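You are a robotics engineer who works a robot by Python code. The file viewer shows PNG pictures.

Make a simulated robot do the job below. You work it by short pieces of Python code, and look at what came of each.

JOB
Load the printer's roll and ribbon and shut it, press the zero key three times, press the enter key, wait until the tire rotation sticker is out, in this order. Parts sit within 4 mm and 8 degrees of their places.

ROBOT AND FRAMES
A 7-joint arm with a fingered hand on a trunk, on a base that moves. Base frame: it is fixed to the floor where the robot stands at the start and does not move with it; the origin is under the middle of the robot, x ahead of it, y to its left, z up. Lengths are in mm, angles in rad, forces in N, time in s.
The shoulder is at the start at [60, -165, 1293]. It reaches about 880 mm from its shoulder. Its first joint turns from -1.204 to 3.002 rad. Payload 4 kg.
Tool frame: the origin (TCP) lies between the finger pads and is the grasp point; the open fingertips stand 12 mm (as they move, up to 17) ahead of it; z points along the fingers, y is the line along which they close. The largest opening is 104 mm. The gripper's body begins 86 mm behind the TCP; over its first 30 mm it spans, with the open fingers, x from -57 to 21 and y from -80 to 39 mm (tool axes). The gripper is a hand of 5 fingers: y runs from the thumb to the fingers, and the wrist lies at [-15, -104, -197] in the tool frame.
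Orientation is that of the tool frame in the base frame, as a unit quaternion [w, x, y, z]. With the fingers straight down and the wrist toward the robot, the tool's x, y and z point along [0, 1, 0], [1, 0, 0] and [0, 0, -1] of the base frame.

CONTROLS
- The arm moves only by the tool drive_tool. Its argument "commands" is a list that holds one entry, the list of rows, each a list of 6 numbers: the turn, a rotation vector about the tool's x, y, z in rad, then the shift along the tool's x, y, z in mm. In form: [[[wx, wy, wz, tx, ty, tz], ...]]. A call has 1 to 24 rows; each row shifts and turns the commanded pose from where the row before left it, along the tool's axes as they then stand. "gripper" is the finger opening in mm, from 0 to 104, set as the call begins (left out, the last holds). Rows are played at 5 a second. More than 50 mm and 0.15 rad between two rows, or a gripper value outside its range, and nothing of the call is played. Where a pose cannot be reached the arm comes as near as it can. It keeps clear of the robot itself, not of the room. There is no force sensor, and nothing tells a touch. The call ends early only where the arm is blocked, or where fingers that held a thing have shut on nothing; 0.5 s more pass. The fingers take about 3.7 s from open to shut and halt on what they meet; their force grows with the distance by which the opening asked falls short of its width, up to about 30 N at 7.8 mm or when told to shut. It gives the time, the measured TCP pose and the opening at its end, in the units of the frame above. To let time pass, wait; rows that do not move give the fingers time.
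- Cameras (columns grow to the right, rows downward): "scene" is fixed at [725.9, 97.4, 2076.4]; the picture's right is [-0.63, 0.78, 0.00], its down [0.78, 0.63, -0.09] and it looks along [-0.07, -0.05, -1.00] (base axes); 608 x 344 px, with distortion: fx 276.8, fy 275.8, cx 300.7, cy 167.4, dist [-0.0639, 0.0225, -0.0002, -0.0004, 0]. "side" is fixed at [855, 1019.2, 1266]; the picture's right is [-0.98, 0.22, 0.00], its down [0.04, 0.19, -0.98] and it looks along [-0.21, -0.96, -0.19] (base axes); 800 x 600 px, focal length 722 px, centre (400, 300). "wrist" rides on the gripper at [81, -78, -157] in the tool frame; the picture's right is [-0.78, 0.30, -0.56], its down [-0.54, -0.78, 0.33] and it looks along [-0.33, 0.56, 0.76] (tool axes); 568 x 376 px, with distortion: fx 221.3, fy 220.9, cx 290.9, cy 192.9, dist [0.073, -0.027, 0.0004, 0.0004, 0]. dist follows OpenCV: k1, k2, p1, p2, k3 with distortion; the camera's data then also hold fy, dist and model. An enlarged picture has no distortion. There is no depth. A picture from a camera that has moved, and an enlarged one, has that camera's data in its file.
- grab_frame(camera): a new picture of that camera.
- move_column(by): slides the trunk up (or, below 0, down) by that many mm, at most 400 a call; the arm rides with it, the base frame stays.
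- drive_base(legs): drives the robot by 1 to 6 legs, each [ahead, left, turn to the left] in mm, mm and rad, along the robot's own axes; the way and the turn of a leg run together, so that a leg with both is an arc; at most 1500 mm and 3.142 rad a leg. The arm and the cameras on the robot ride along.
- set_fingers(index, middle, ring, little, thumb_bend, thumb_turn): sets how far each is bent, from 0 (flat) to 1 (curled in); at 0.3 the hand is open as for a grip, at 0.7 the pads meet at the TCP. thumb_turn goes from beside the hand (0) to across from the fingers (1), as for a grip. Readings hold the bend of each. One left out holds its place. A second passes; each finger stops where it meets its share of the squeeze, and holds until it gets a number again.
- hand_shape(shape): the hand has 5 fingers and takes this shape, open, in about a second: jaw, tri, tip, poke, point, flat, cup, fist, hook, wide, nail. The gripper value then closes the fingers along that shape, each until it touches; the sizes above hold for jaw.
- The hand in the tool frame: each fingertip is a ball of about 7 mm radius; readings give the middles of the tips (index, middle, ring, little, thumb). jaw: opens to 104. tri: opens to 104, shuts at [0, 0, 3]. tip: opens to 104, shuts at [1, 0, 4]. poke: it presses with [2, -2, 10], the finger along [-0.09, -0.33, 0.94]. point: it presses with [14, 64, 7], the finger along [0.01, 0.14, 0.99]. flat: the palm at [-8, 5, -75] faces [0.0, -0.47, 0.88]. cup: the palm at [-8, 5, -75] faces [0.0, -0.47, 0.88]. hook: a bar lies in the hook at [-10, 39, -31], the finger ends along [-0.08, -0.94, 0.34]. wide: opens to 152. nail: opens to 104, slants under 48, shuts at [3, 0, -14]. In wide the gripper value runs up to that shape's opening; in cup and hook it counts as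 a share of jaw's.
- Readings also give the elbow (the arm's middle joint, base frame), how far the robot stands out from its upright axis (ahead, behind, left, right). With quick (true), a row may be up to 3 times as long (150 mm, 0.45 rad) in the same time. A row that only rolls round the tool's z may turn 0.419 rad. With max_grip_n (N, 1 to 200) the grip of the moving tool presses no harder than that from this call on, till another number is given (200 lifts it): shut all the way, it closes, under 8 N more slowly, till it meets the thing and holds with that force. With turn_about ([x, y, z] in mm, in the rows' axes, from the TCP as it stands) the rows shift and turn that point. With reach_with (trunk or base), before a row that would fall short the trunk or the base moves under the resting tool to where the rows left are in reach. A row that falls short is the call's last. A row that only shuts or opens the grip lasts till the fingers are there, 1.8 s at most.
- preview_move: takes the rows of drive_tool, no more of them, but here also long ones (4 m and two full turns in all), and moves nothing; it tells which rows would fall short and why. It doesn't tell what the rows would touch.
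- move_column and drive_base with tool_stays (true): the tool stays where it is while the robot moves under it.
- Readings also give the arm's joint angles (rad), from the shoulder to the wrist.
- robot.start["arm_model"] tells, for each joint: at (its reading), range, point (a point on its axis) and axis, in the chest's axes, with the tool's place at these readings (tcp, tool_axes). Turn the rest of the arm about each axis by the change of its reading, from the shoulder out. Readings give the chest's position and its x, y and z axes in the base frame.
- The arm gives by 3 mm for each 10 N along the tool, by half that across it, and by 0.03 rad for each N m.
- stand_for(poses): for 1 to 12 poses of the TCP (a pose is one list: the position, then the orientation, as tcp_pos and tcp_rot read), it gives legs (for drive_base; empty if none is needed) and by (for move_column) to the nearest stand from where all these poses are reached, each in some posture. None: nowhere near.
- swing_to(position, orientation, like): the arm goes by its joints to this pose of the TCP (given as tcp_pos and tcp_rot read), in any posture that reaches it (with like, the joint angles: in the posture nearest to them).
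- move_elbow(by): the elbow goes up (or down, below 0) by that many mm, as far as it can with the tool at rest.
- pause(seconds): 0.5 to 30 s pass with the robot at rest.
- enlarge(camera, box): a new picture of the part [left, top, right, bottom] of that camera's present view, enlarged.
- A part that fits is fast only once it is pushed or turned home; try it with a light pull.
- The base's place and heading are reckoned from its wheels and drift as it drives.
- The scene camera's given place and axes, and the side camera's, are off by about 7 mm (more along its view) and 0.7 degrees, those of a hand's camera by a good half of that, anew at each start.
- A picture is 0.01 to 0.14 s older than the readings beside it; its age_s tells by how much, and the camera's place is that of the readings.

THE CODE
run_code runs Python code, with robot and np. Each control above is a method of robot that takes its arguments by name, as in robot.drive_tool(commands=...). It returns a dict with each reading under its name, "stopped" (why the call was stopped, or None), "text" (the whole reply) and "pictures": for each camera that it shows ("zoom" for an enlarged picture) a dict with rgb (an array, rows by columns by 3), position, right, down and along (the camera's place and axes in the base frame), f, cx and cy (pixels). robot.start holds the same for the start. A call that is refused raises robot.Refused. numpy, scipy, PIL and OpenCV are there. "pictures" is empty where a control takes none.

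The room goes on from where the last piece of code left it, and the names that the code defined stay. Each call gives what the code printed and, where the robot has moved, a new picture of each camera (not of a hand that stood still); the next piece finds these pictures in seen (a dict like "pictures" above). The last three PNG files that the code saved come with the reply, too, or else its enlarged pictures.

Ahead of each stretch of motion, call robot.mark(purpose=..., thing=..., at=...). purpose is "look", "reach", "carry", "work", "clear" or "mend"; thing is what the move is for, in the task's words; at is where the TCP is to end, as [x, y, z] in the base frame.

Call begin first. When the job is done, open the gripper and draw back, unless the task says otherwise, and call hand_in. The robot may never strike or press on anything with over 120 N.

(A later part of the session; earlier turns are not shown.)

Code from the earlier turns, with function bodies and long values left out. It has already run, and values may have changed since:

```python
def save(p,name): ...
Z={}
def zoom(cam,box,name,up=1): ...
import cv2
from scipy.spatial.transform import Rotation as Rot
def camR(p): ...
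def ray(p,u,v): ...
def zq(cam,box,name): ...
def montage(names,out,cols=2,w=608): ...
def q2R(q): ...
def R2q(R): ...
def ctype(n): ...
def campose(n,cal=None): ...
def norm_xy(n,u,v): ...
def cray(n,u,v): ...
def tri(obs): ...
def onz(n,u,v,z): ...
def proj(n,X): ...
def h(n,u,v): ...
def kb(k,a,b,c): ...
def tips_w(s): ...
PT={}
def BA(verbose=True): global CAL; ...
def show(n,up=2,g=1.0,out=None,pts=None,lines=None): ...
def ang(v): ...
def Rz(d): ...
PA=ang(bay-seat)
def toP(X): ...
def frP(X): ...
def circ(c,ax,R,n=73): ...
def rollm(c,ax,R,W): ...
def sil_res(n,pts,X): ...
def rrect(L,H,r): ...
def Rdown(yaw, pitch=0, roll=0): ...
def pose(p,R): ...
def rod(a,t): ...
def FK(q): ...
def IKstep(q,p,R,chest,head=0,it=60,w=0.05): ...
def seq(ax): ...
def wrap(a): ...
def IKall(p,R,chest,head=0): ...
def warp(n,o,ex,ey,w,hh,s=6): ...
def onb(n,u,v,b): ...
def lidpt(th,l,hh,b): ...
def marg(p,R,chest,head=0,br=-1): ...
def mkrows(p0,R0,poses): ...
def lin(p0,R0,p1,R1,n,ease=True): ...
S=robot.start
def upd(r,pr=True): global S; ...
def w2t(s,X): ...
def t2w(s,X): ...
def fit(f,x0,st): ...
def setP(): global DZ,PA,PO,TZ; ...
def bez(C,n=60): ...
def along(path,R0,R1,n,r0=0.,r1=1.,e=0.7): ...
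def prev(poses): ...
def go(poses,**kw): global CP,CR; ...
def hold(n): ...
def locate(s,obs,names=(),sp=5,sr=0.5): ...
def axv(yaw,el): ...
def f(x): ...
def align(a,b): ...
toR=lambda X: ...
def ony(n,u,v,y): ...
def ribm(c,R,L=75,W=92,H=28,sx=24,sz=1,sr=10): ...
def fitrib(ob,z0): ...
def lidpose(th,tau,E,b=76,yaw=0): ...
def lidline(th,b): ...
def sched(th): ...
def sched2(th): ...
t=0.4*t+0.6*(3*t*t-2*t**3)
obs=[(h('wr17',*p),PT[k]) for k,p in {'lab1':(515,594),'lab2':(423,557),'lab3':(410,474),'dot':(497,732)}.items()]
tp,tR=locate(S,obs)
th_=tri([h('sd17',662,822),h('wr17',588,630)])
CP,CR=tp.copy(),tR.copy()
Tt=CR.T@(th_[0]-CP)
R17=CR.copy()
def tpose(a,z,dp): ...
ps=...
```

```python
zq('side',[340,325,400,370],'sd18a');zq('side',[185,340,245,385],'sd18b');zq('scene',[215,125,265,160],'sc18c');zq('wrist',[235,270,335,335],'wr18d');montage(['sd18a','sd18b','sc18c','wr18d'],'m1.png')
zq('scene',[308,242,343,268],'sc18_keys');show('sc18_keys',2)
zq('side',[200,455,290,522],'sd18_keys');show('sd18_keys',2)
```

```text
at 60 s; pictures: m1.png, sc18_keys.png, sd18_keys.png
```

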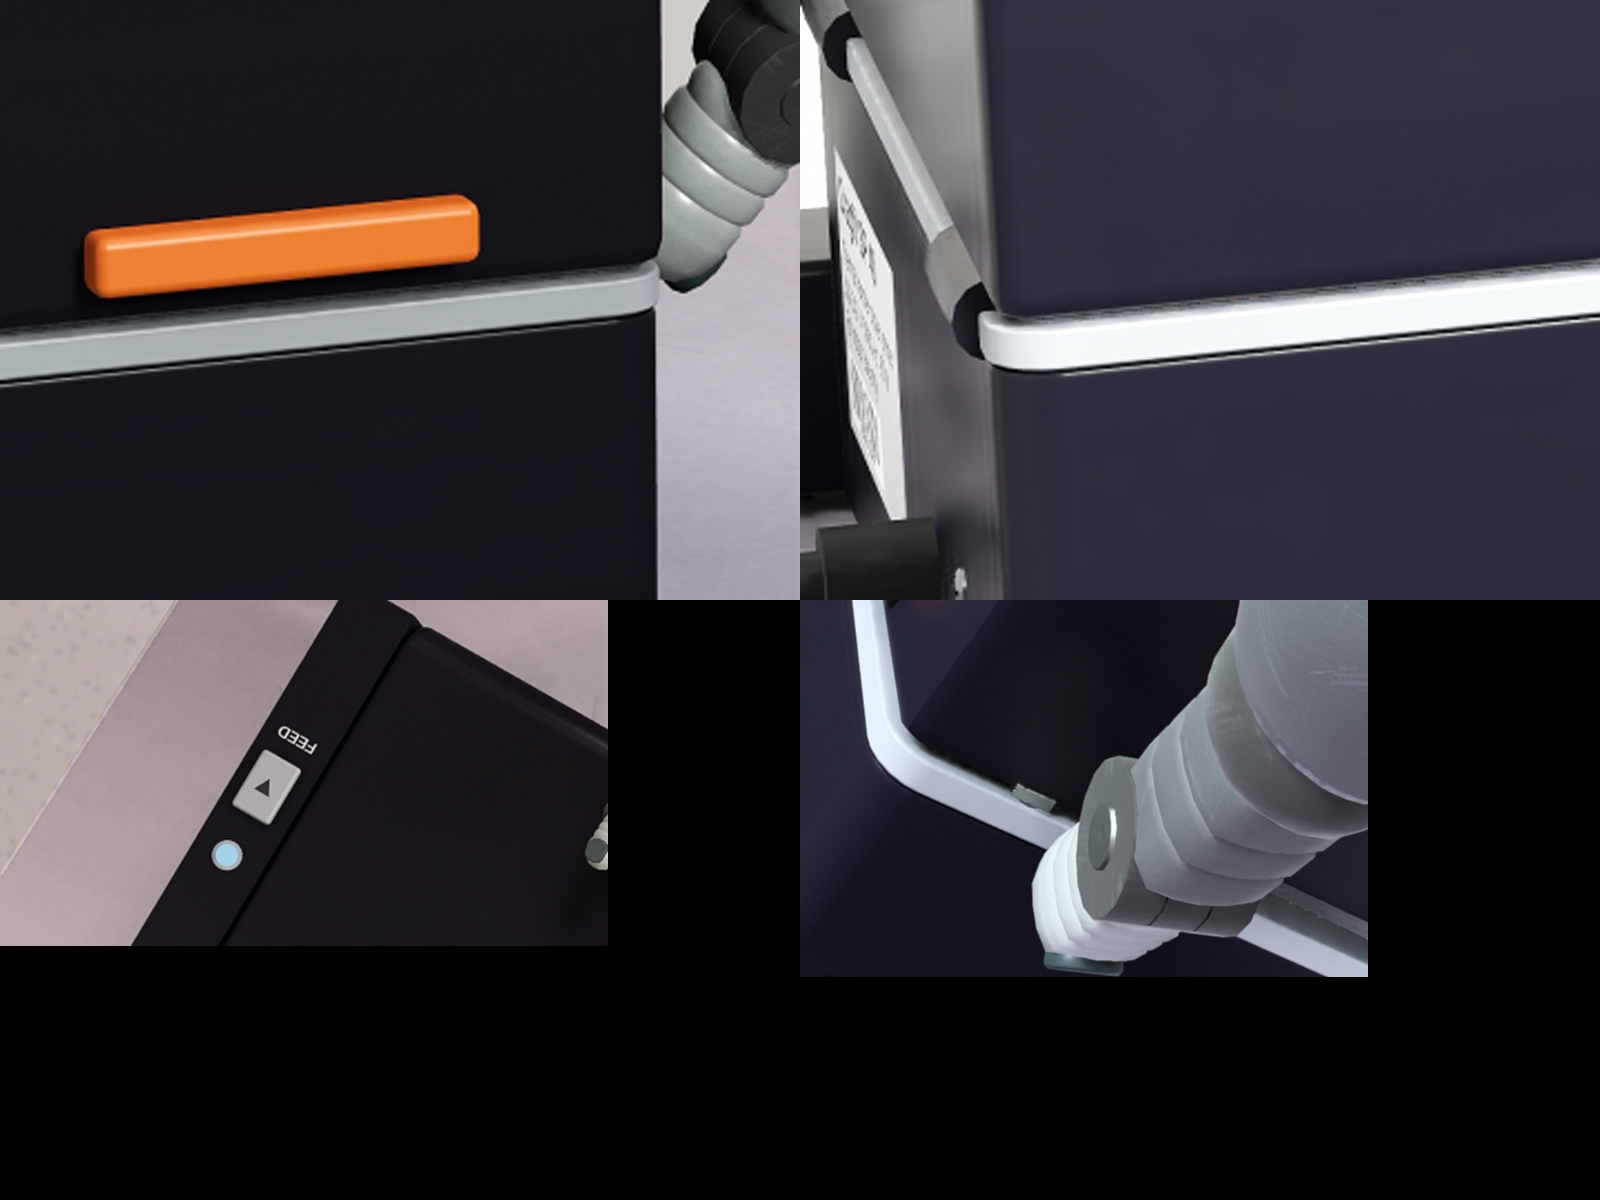

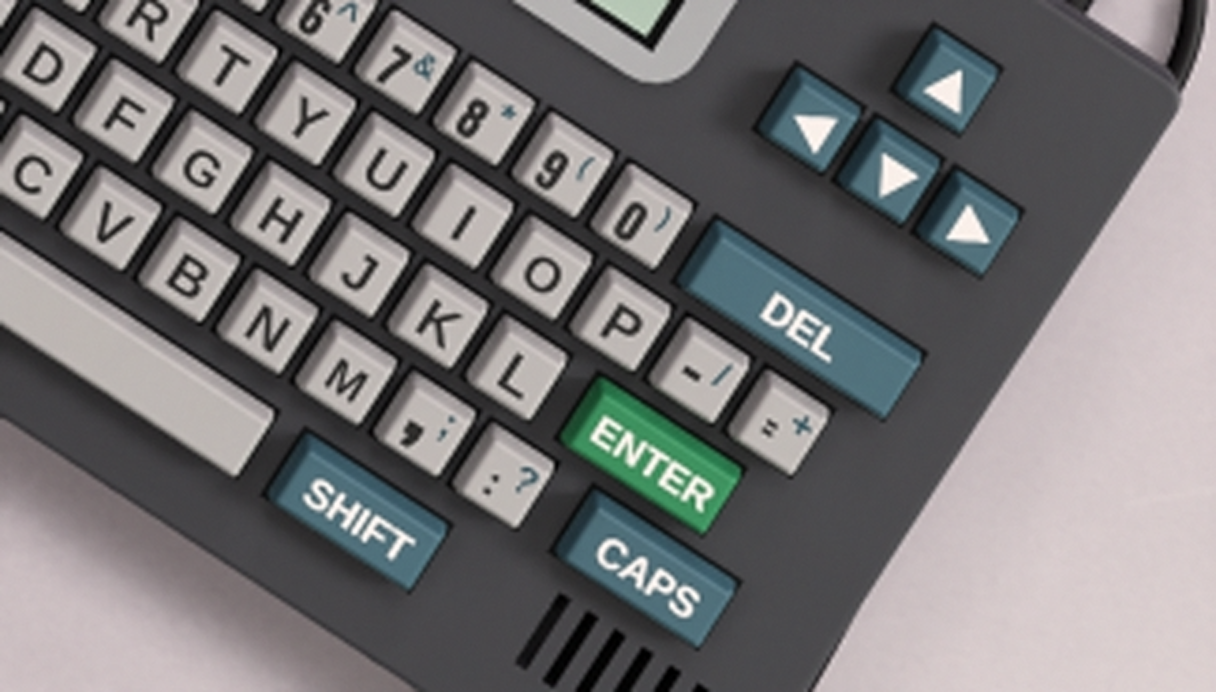

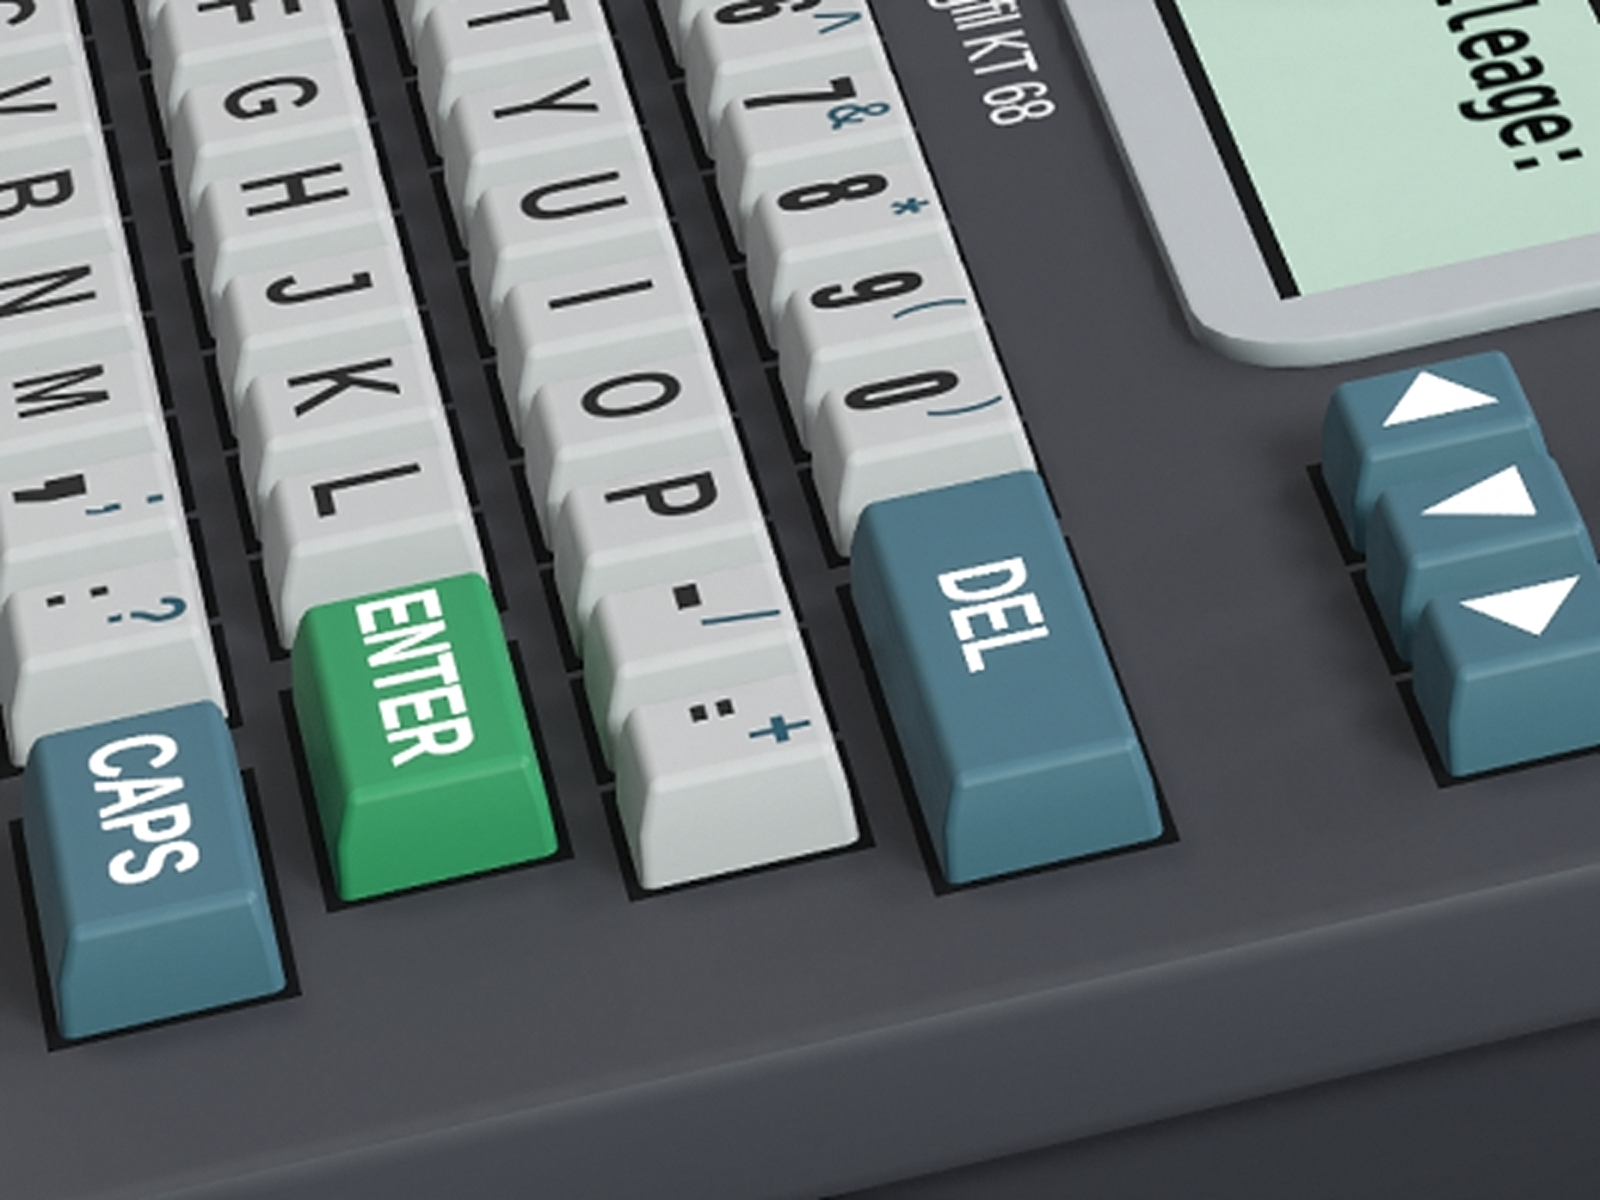

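```python
K0=tri([h('sc18_keys',643,220),h('sd18_keys',916,400)]);KE=tri([h('sc18_keys',652,466),h('sd18_keys',413,678)]);print(K0,KE);K0=K0[0];KE=KE[0]
for k,a,b in [('O',(542,275),(631,395)),('I',(463,223),(600,296)),('U',(386,172),(572,199)),('H',(282,219),(295,191)),('z0',(629,221),(901,390)),('plus',(801,426),(779,729)),('minus',(692,374),(687,597)),('star',(509,113),(910,206))]:
    PT[k]=tri([h('sc18_keys',*a),h('sd18_keys',*b)])[0];print(k,PT[k])
CP=np.array(S['tcp_pos'])+[0.5,2.5,0.5];CR=Rz(0.25)@q2R(S['tcp_rot'])
Rk=Rdown(24,24,4);print(Rk@[-0.09,-0.33,0.94])
pk=K0-Rk@[2,-2,10]+[0,0,62]
ps=along(bez([CP,CP+Rz(PA)@[-25,25,45],CP+[30,230,60],pk+[-25,-25,40],pk]),CR,Rk,16,0.15,0.9,e=0.75)
print([toP(p).round().tolist() for p,R in ps[:7]],marg(pk,Rk,[249,184,1380],4))
robot.mark(purpose='reach',thing='zero key',at=(pk-[0,0,55]).tolist())
if prev(ps):
    go(ps);upd(robot.hand_shape(shape='poke'))
zq('wrist',[170,130,400,340],'wr19');show('wr19',2,0.8,pts=[K0,KE])
zq('side',[200,380,370,510],'sd19');show('sd19',2,0.8,pts=[K0,KE,CP+CR@[2,-2,10]])
zq('scene',[295,222,355,272],'sc19');show('sc19',2,0.8,pts=[K0,KE,CP+CR@[2,-2,10]])
```

```text
(array([851.72, 321.2 , 952.93]), [0.2, 0.2]) (array([879.17, 345.79, 950.74]), [0.2, 0.2])
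O [867.67 314.7  951.94]
I [869.39 300.52 951.84]
U [870.99 286.62 951.94]
H [886.81 279.01 950.71]
z0 [852.85 319.66 952.96]
plus [859.97 359.23 952.12]
minus [864.62 341.61 951.94]
star [851.91 295.29 953.39]
[ 0.09  0.01 -1.  ]
[[-32.0, 94.0, 1041.0], [-32.0, 108.0, 1051.0], [-27.0, 129.0, 1059.0], [-18.0, 154.0, 1065.0], [-4.0, 182.0, 1070.0], [14.0, 211.0, 1074.0], [34.0, 240.0, 1075.0]] (np.float64(0.8254581780603054), array([ 1.09,  0.42, -1.61,  1.62,  0.05, -0.84,  1.45]), array([ 608.53,  -77.4 , 1233.39]))
max step 37.0 0.065
every row is in reach
fingertips at the last pose, as now bent (base frame): [[908.0, 348.0, 1057.0], [919.0, 334.0, 1052.0], [924.0, 316.0, 1056.0], [926.0, 288.0, 1083.0], [811.0, 277.0, 999.0]]
{'stopped': None, 'time': 64.1, 'tcp_pos': [851.1, 314.5, 1022.9], 'tcp_rot': [0.083, 0.528, 0.823, 0.192], 'finger_gap': 118.3, 'fingertips': [[6.4, 72.9, -3.9], [-10.8, 73.7, 1.5], [-28.3, 74.1, -4.4], [-52.7, 75.6, -35.9], [-18.8, -57.2, -1.7]], 'joint angles': [1.265, 0.401, -1.836, 1.623, 0.049, -0.833, 1.679], 'elbow': [627.6, -68.0, 1280.9], 'chest position': [248.3, 183.5, 1379.1], 'robot x, y, heading': [244.6, 188.0, 0.072]}
err [ 0.27 -3.36 -1.83] [ 0.05  0.23 -0.18]
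{'stopped': None, 'time': 65.7, 'tcp_pos': [851.1, 314.5, 1022.9], 'tcp_rot': [0.083, 0.528, 0.823, 0.192], 'finger_gap': 0.2, 'fingertips': [[1.9, 4.5, 3.9], [-10.3, -3.3, -43.9], [-25.2, -6.9, -50.1], [-37.1, -8.0, -56.0], [11.4, -0.9, -37.3]], 'joint angles': [1.265, 0.401, -1.836, 1.623, 0.047, -0.833, 1.679], 'elbow': [627.6, -68.0, 1280.9], 'chest position': [248.3, 183.6, 1379.1], 'robot x, y, heading': [244.7, 188.0, 0.072]}
at 66 s; pictures: scene, wrist, side, wr19.png, sd19.png, sc19.png
```

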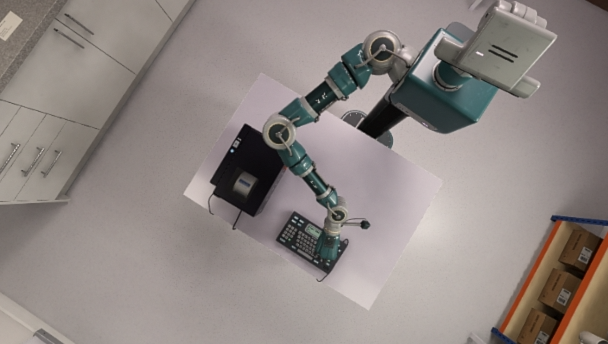

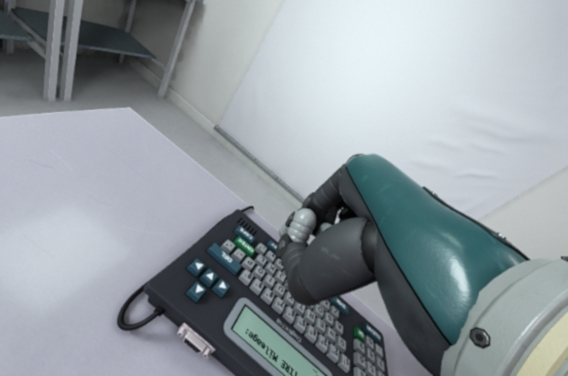

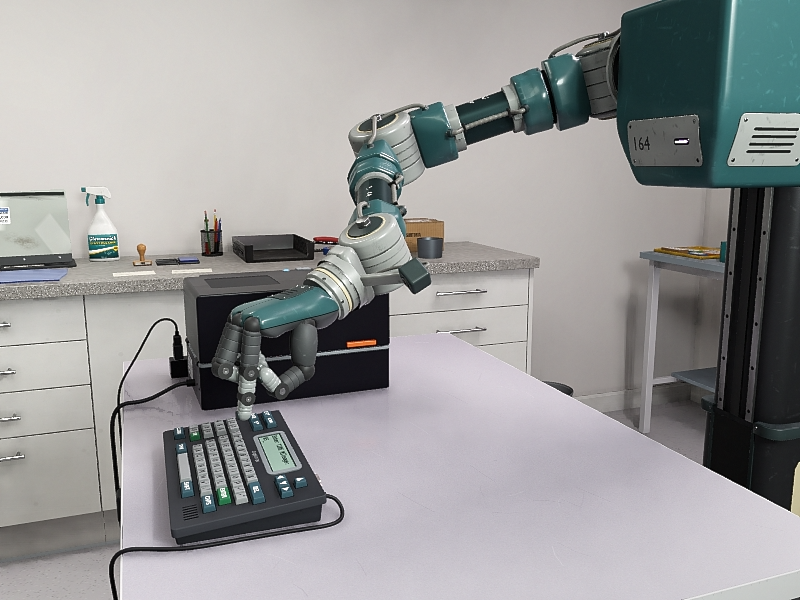

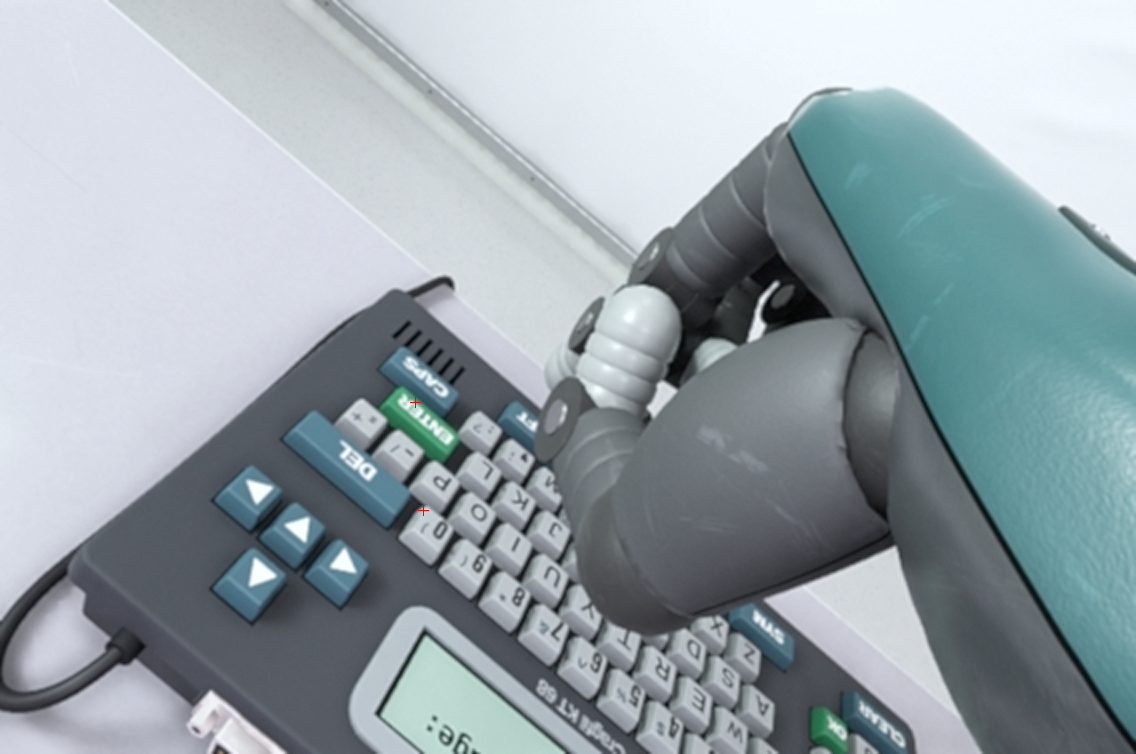

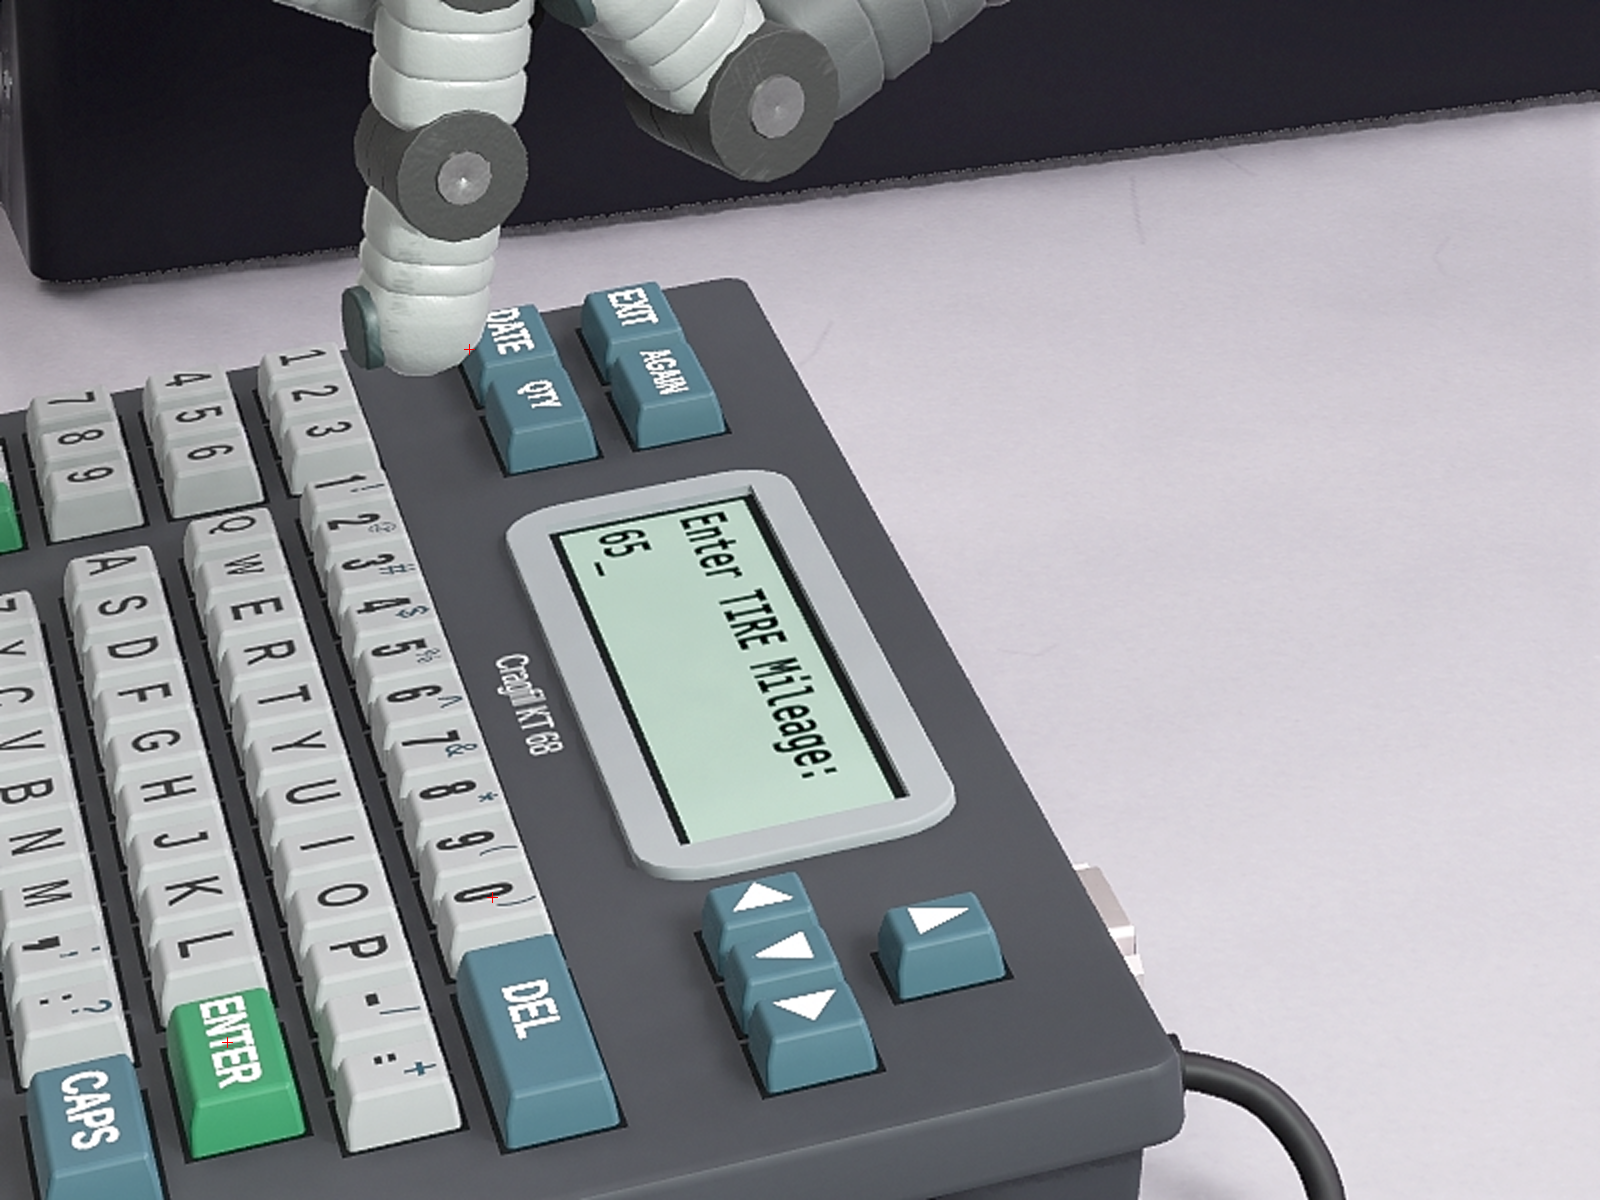

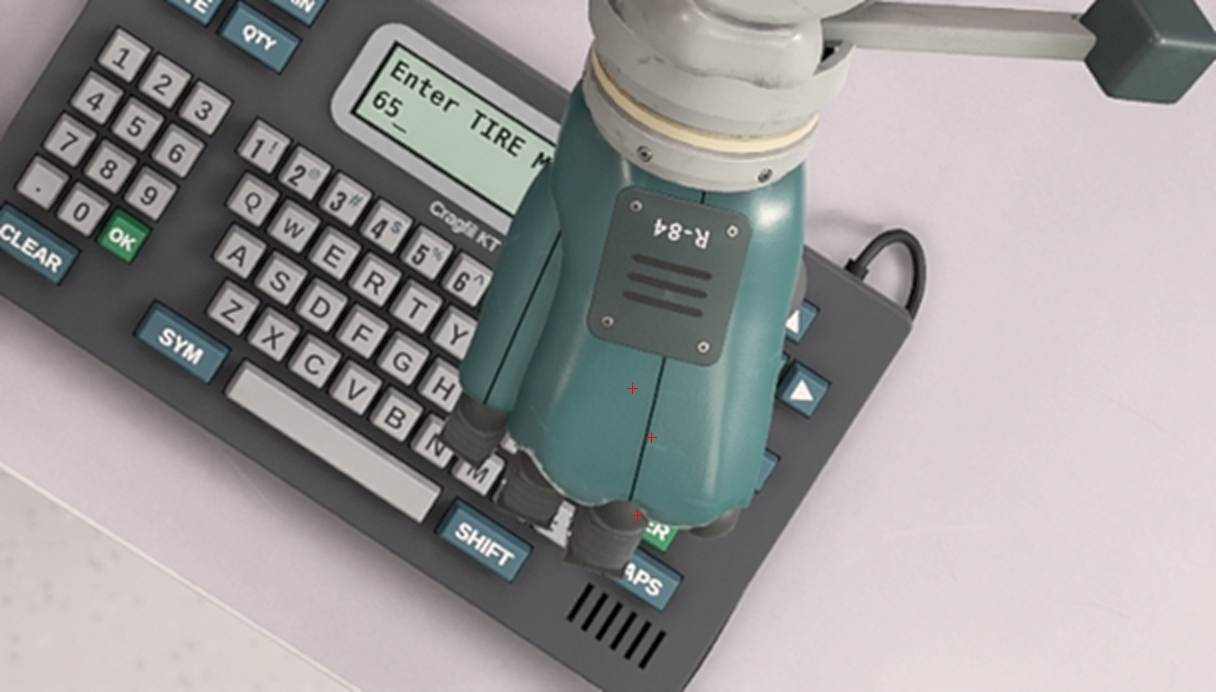

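```python
zq('wrist',[255,195,335,255],'wr19t');show('wr19t',2,0.8)
obs=[(h('wr19',*p),PT[k]) for k,p in {'kup':(259,574),'kright':(258,491),'kleft':(344,564),'kdown':(300,528),'O':(475,511),'I':(511,544),'U':(549,578),'z0':(439,530),'plus':(359,420)}.items()]+[(h('wr19',424,421),KE)]
tp,tR=locate(S,obs,['wr19t']);print(tp-CP)
pin=tri([h('wr19',583,324),h('sd19',464,178)]);print(pin,(pin[0]-tp)@tR)
pin2=tri([h('wr19',557,416),h('sd19',777,104)]);print(pin2,(pin2[0]-tp)@tR)
print(proj('sd19',tp+tR@S['fingertips'][0])*2,proj('wr19t',tp+tR@S['fingertips'][0])*2)
zq('side',[220,385,272,425],'sd19t');show('sd19t',1,0.8,pts=[tp+tR@S['fingertips'][0]])
```

```text
true-read [-0.45  5.59  3.49 -0.09  0.01  0.3 ] res [0.32 0.21 0.51 0.23 0.85 0.56 0.76 0.35 0.78 0.1 ]
[-0.17  2.23  1.66]
(array([ 851.86,  331.51, 1037.76]), [0.5, 0.5]) [10.48  9.86 -7.36]
(array([ 819.28,  322.75, 1040.8 ]), [0.7, 0.7]) [ 16.92 -19.41 -23.15]
[[435.39 273.06]] [[474.01 470.86]]
at 66 s; pictures: wr19t.png, sd19t.png
```

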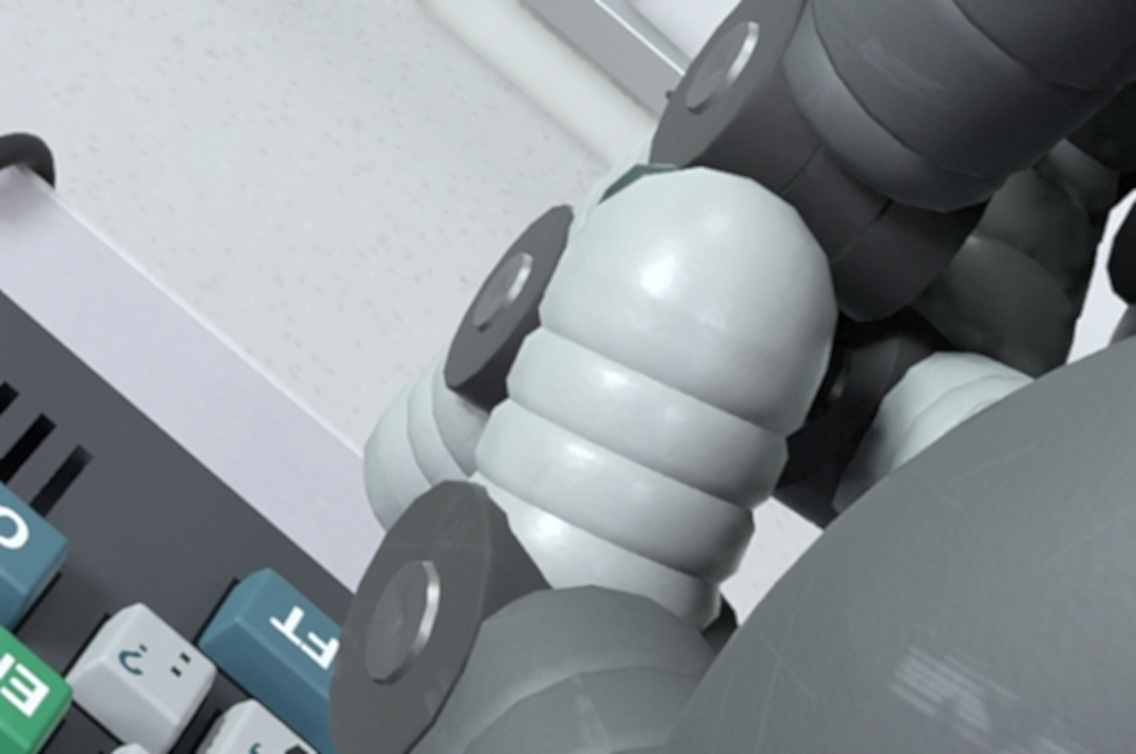

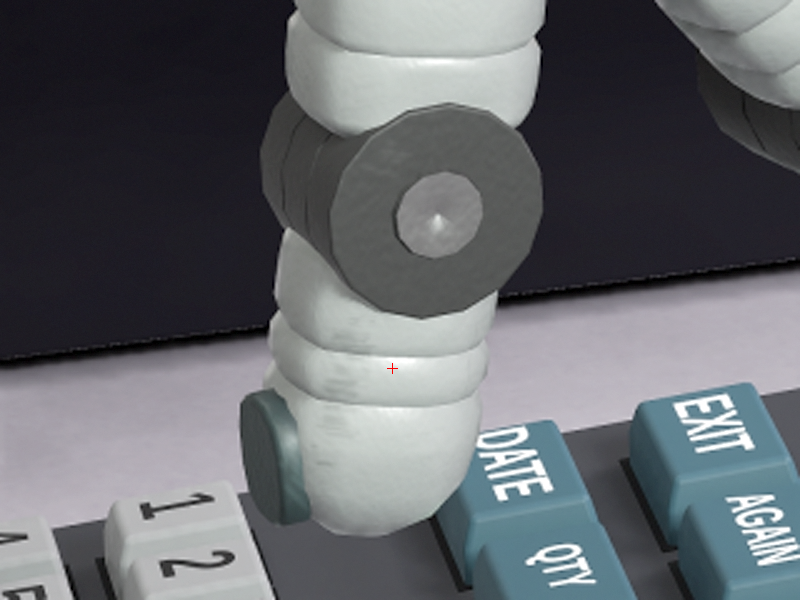

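```python
b=tri([('sd19t',372,432),h('wr19t',470,465)]);print(b,(b[0]-tp)@tR,b[0]-K0)
pin=tri([('sd19t',440,214),h('wr19t',502,290)]);print(pin,(pin[0]-b[0])@tR)
BO=b[0]-CP;PINO=b[0]-pin[0]
aim=K0+[-0.7,-0.1,0]
p1=aim+[0,0,6.7+5]-BO
go(along(bez([CP,np.r_[p1[:2],p1[2]+25],p1]),CR,CR,6))
zq('side',[215,450,287,504],'sd20t');show('sd20t',1,0.8,pts=[CP+BO,K0])
zq('wrist',[225,185,345,285],'wr20t');show('wr20t',2,0.8)
```

```text
(array([ 857.04,  325.05, 1021.82]), [1.2, 1.2]) [1.39 5.35 7.47] [ 5.33  3.85 68.89]
(array([ 851.98,  331.94, 1038.2 ]), [0.9, 0.9]) [  9.45   4.94 -15.09]
{'stopped': None, 'time': 67.3, 'tcp_pos': [845.6, 310.9, 964.7], 'tcp_rot': [0.083, 0.529, 0.822, 0.192], 'finger_gap': 0.2, 'fingertips': [[1.6, 1.1, 2.6], [-8.9, -4.4, -46.5], [-25.1, -6.8, -55.7], [-36.6, -8.5, -62.2], [6.6, -2.9, -40.5]], 'joint angles': [1.143, 0.375, -1.84, 1.515, -0.103, -0.782, 1.751], 'elbow': [613.1, -60.6, 1240.1], 'chest position': [247.7, 184.0, 1381.1], 'robot x, y, heading': [244.6, 188.0, 0.072]}
err [ 0.8  -3.01 -2.84] [ 0.08  0.24 -0.34]
at 67 s; pictures: scene, wrist, side, sd20t.png, wr20t.png
```

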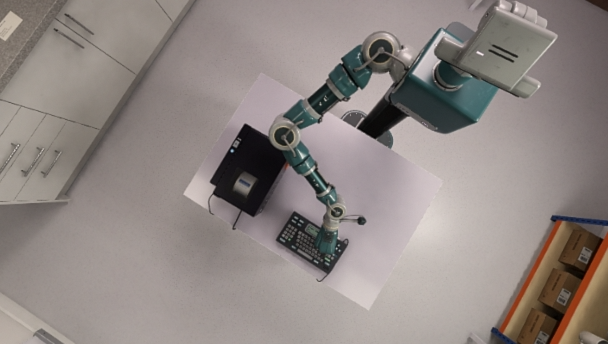

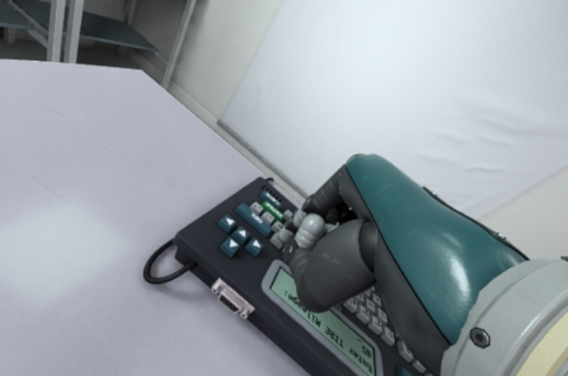

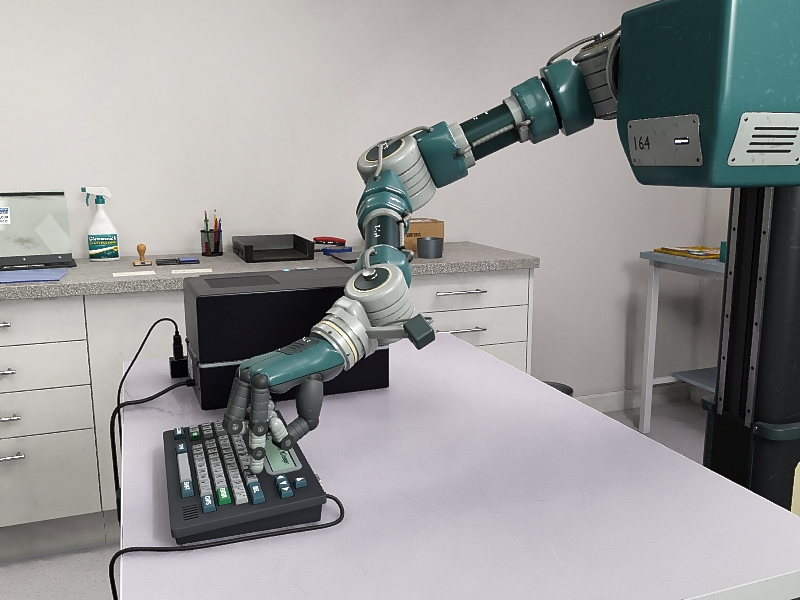

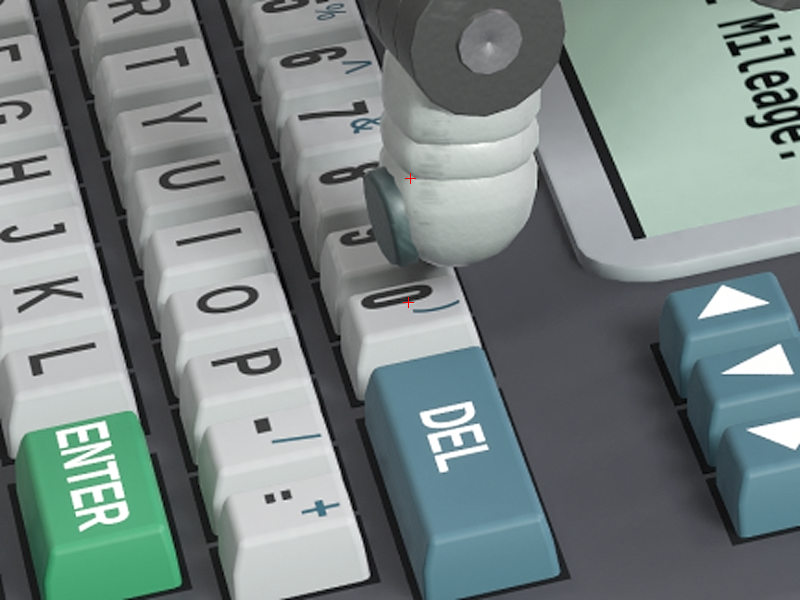

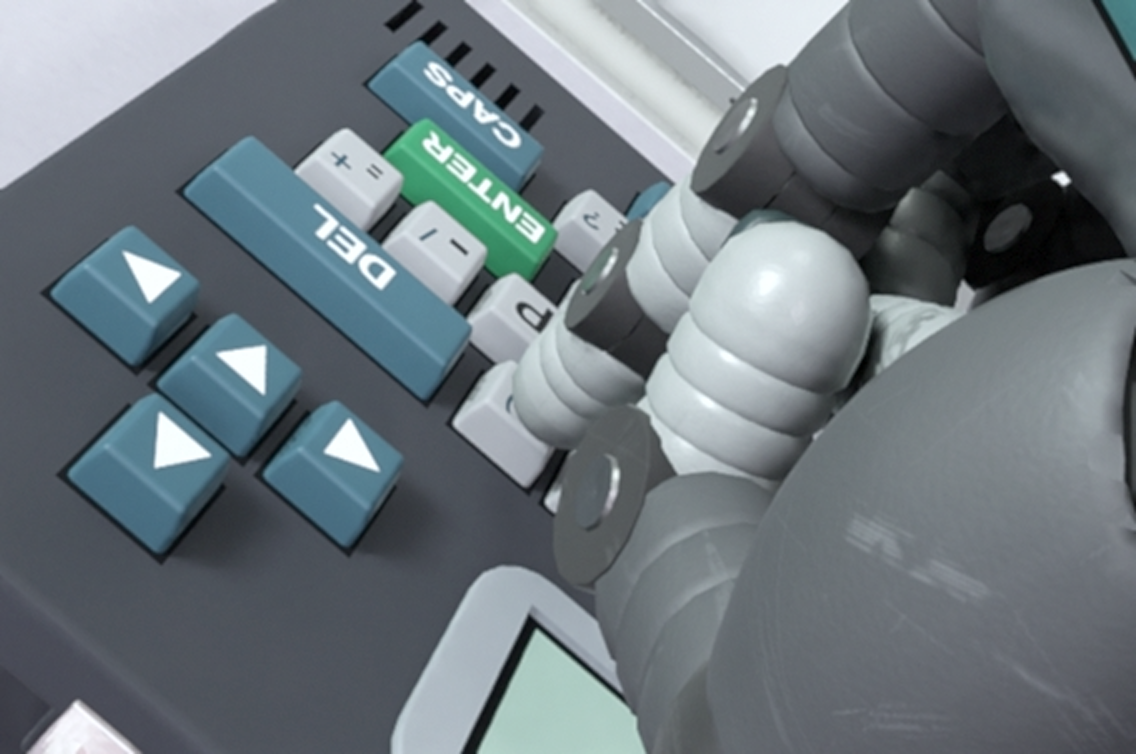

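```python
for k,a,b_ in [('kl',(816,131),(1435,401)),('kd',(894,178),(1492,497)),('kr',(968,226),(1526,605))]: PT[k]=tri([h('sc18_keys',*a),h('sd18_keys',*b_)])[0];print(k,PT[k])
obs=[(h('wr20t',*p),PT[k]) for k,p in {'kr':(151,276),'kl':(351,447),'kd':(249,365),'plus':(341,161),'minus':(462,247),'kup':(175,446)}.items()]+[(h('wr20t',484,187),KE)]
tp,tR=locate(S,obs,sp=6,sr=0.4)
b=tri([('sd20t',464,193),h('wr20t',572,388)]);print(b,(b[0]-tp)@tR,b[0]-K0)
pin=tri([('sd20t',490,42),h('wr20t',598,270)]);print(pin,(pin[0]-b[0])@tR)
print(tp+tR@S['fingertips'][0]-K0)
zq('side',[215,450,287,504],'sd20u');print(np.abs(Z['sd20u']['rgb'].astype(float)-Z['sd20t']['rgb']).mean());show('sd20u',1,0.8,pts=[b[0]])
```

```text
kl [823.99 332.73 955.23]
kd [821.78 346.23 955.44]
kr [820.51 359.44 955.13]
true-read [ 2.07  4.85 -0.86  0.01 -0.06  0.14] res [0.27 0.07 0.28 0.19 0.33 0.27 0.12]
(array([846.62, 320.12, 962.69]), [0.3, 0.3]) [4.31 0.26 1.68] [-5.1  -1.09  9.76]
(array([843.65, 327.18, 979.28]), [0.1, 0.1]) [  8.74   6.83 -14.52]
[-2.93 -3.01  9.09]
0.8240368055555556
at 67 s; pictures: sd20u.png
```

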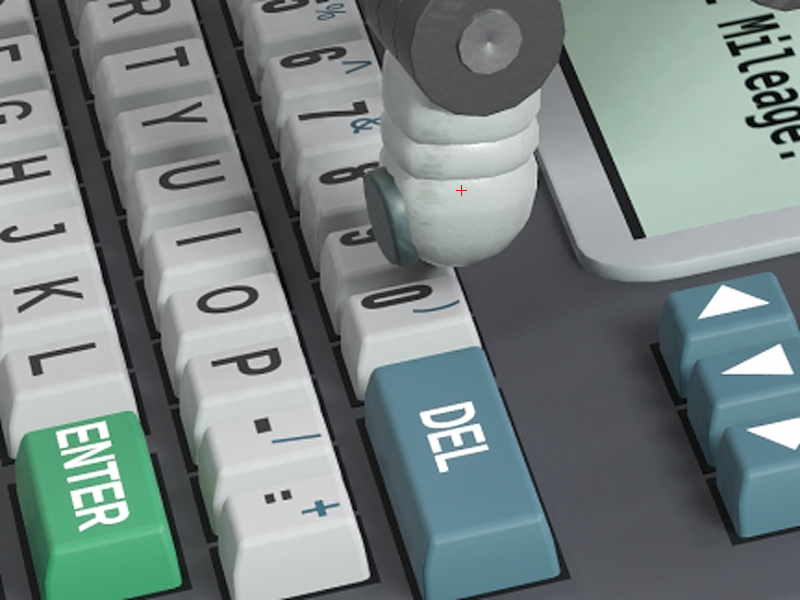

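```python
BO=b[0]-CP;PINO=b[0]-pin[0]
aim=K0+[-1.3,-0.4,0]
p1=np.r_[aim[:2],b[0][2]]-BO
go(lin(CP,CR,p1,CR,2))
def tmatch(n0,n1,u,v,r=22,s=90):
    a=np.asarray(Z[n0]['rgb']).astype(np.uint8);c=np.asarray(Z[n1]['rgb']).astype(np.uint8);ui,vi=int(u),int(v)
    T=a[max(vi-r,0):vi+r,max(ui-r,0):ui+r];x0,y0=max(ui-r-s,0),max(vi-r-s,0)
    m=cv2.matchTemplate(c[y0:vi+r+s,x0:ui+r+s],T,cv2.TM_CCOEFF_NORMED);_,q,_,l=cv2.minMaxLoc(m)
    if q<0.8: print('weak',u,v,q)
    return (n1,u+x0+l[0]-max(ui-r,0),v+y0+l[1]-max(vi-r,0))
def tipcheck(tag,K):
    zq('side',[215,450,287,504],'sd'+tag);zq('wrist',[225,185,345,285],'wr'+tag);zq('side',[235,420,315,480],'sdD'+tag)
    obs=[(tmatch('wr20t','wr'+tag,p[0]/2,p[1]/2,16,25),PT[k]) for k,p in {'kr':(151,276),'kl':(351,447),'kd':(249,365),'plus':(341,161),'kup':(175,446)}.items()]
    locate(S,obs,sp=6,sr=0.4)
    pin=tri([tmatch('sd20t','sd'+tag,490,42,38,110),tmatch('wr20t','wr'+tag,299,135,14,15)])
    c=pin[0]+PINO;print('ball-key',c-K,pin[1])
    show('sd'+tag,1,0.8,pts=[c]);show('wr'+tag,2,0.8);show('sdD'+tag,1);return c
c=tipcheck('21',K0)
```

```text
{'stopped': None, 'time': 68.0, 'tcp_pos': [848.6, 315.3, 965.8], 'tcp_rot': [0.083, 0.529, 0.823, 0.192], 'finger_gap': 0.2, 'fingertips': [[1.6, 1.1, 2.6], [-8.9, -4.4, -46.5], [-25.1, -6.8, -55.7], [-36.6, -8.5, -62.2], [6.6, -2.9, -40.5]], 'joint angles': [1.147, 0.37, -1.838, 1.504, -0.098, -0.777, 1.747], 'elbow': [615.0, -56.7, 1242.0], 'chest position': [247.8, 184.2, 1381.1], 'robot x, y, heading': [244.6, 188.0, 0.072]}
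err [-0.    0.7  -1.74] [ 0.06  0.25 -0.27]
true-read [ 2.75  4.12  0.6  -0.02 -0.03  0.07] res [0.29 0.17 0.42 0.04 0.29]
weak 299 135 0.7346277236938477
ball-key [-2.62  0.73 10.61] [0.1, 0.1]
at 68 s; pictures: scene, wrist, side, sd21.png, wr21.png, sdD21.png
```

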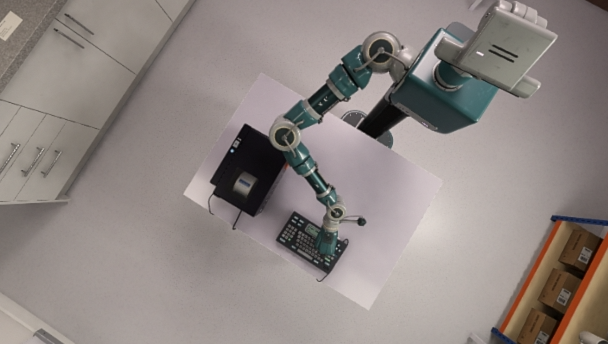

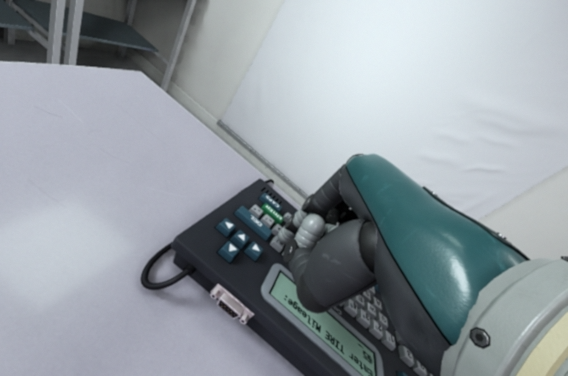

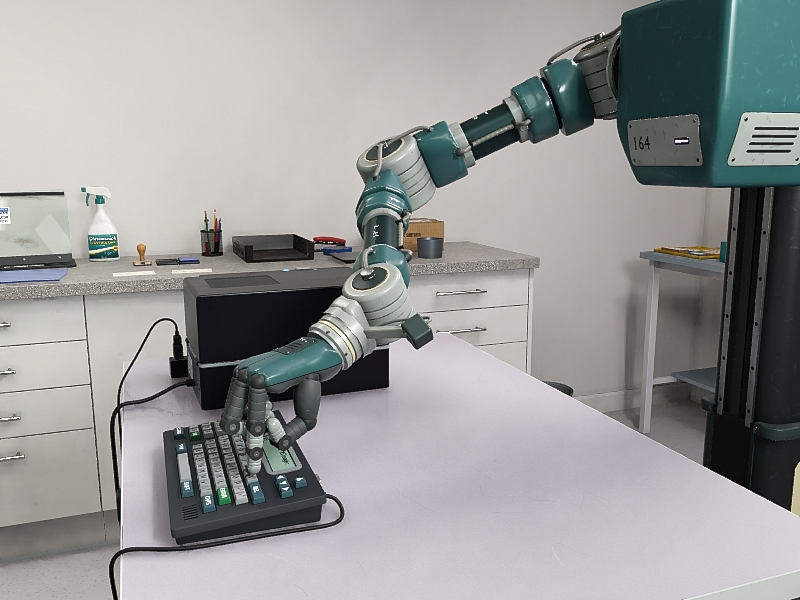

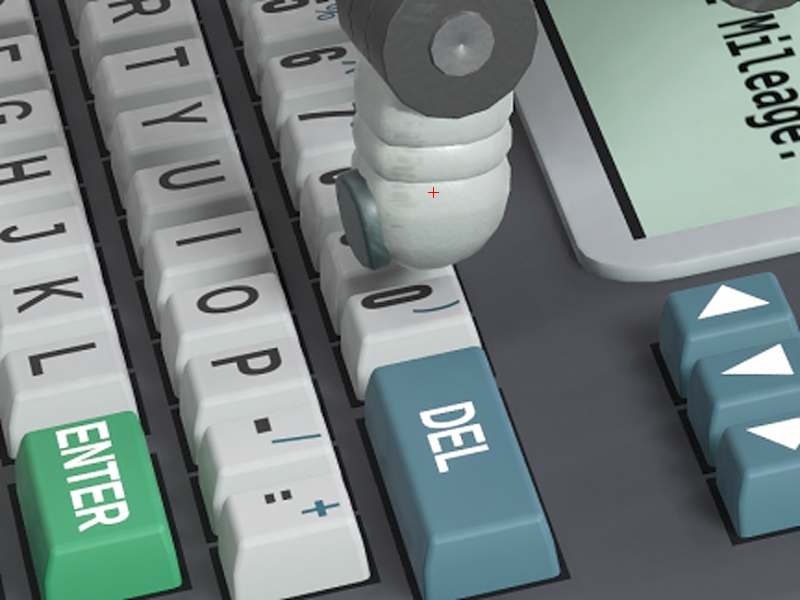

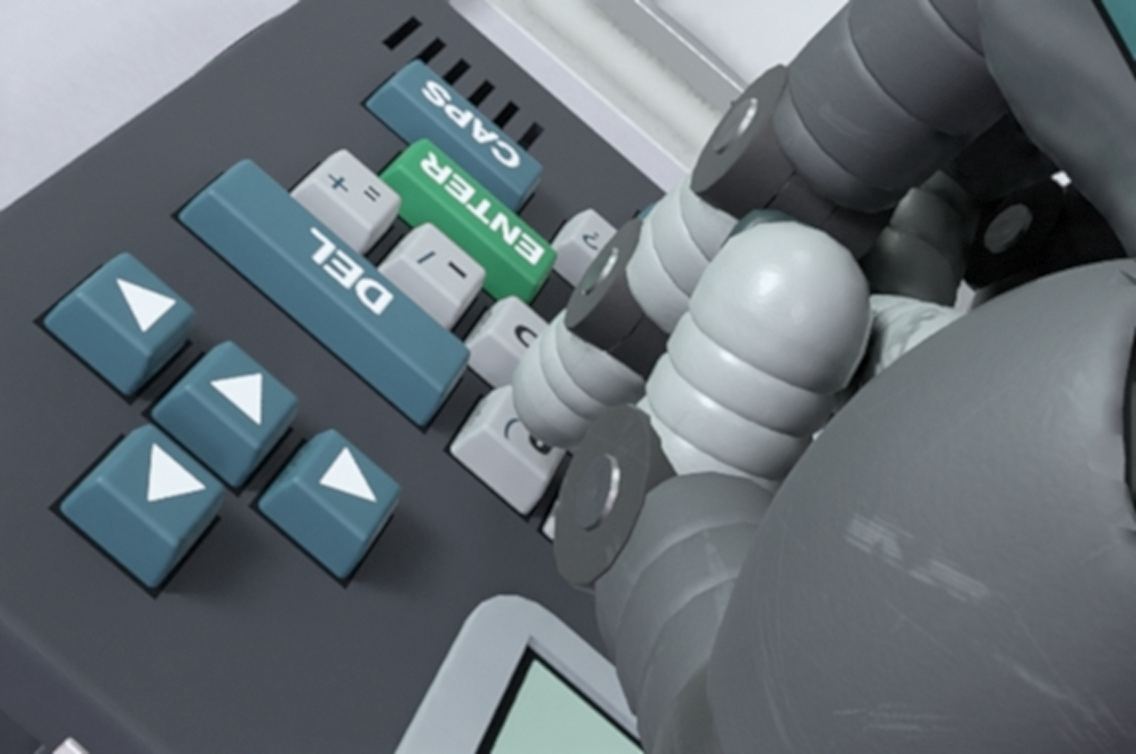

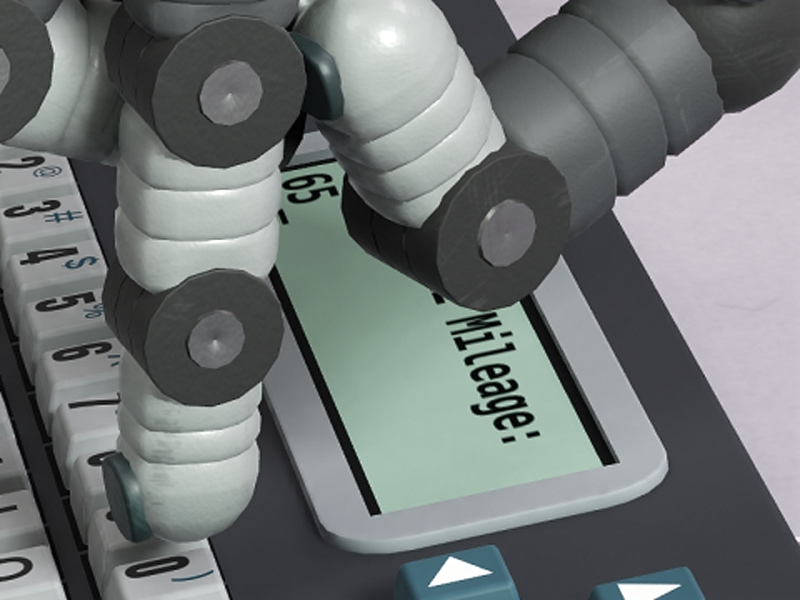

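```python
H0=CP+[1.2,-0.8,0]
def tap(H,d): return [(H-[0,0,z],CR.copy()) for z in (d*.55,d,d,d*.45,0)]
robot.mark(purpose='work',thing='zero key',at=(H0-[0,0,7.4]).tolist())
go(tap(H0,7.4))
c=tipcheck('22',K0)
```

```text
{'stopped': None, 'time': 69.3, 'tcp_pos': [851.1, 312.0, 965.1], 'tcp_rot': [0.083, 0.529, 0.823, 0.192], 'finger_gap': 0.2, 'fingertips': [[1.6, 1.1, 2.6], [-8.9, -4.4, -46.5], [-25.1, -6.8, -55.7], [-36.6, -8.5, -62.2], [6.6, -2.9, -40.5]], 'joint angles': [1.155, 0.368, -1.85, 1.497, -0.098, -0.768, 1.761], 'elbow': [616.8, -59.5, 1247.2], 'chest position': [247.7, 184.0, 1381.0], 'robot x, y, heading': [244.7, 188.0, 0.072]}
err [ 1.3  -1.8  -2.44] [ 0.06  0.25 -0.27]
true-read [ 1.83  5.69  0.79 -0.01 -0.04  0.01] res [0.19 0.19 0.34 0.08 0.27]
weak 299 135 0.7587535381317139
ball-key [-0.16 -1.17 10.22] [0.1, 0.1]
at 69 s; pictures: scene, wrist, side, sd22.png, wr22.png, sdD22.png
```

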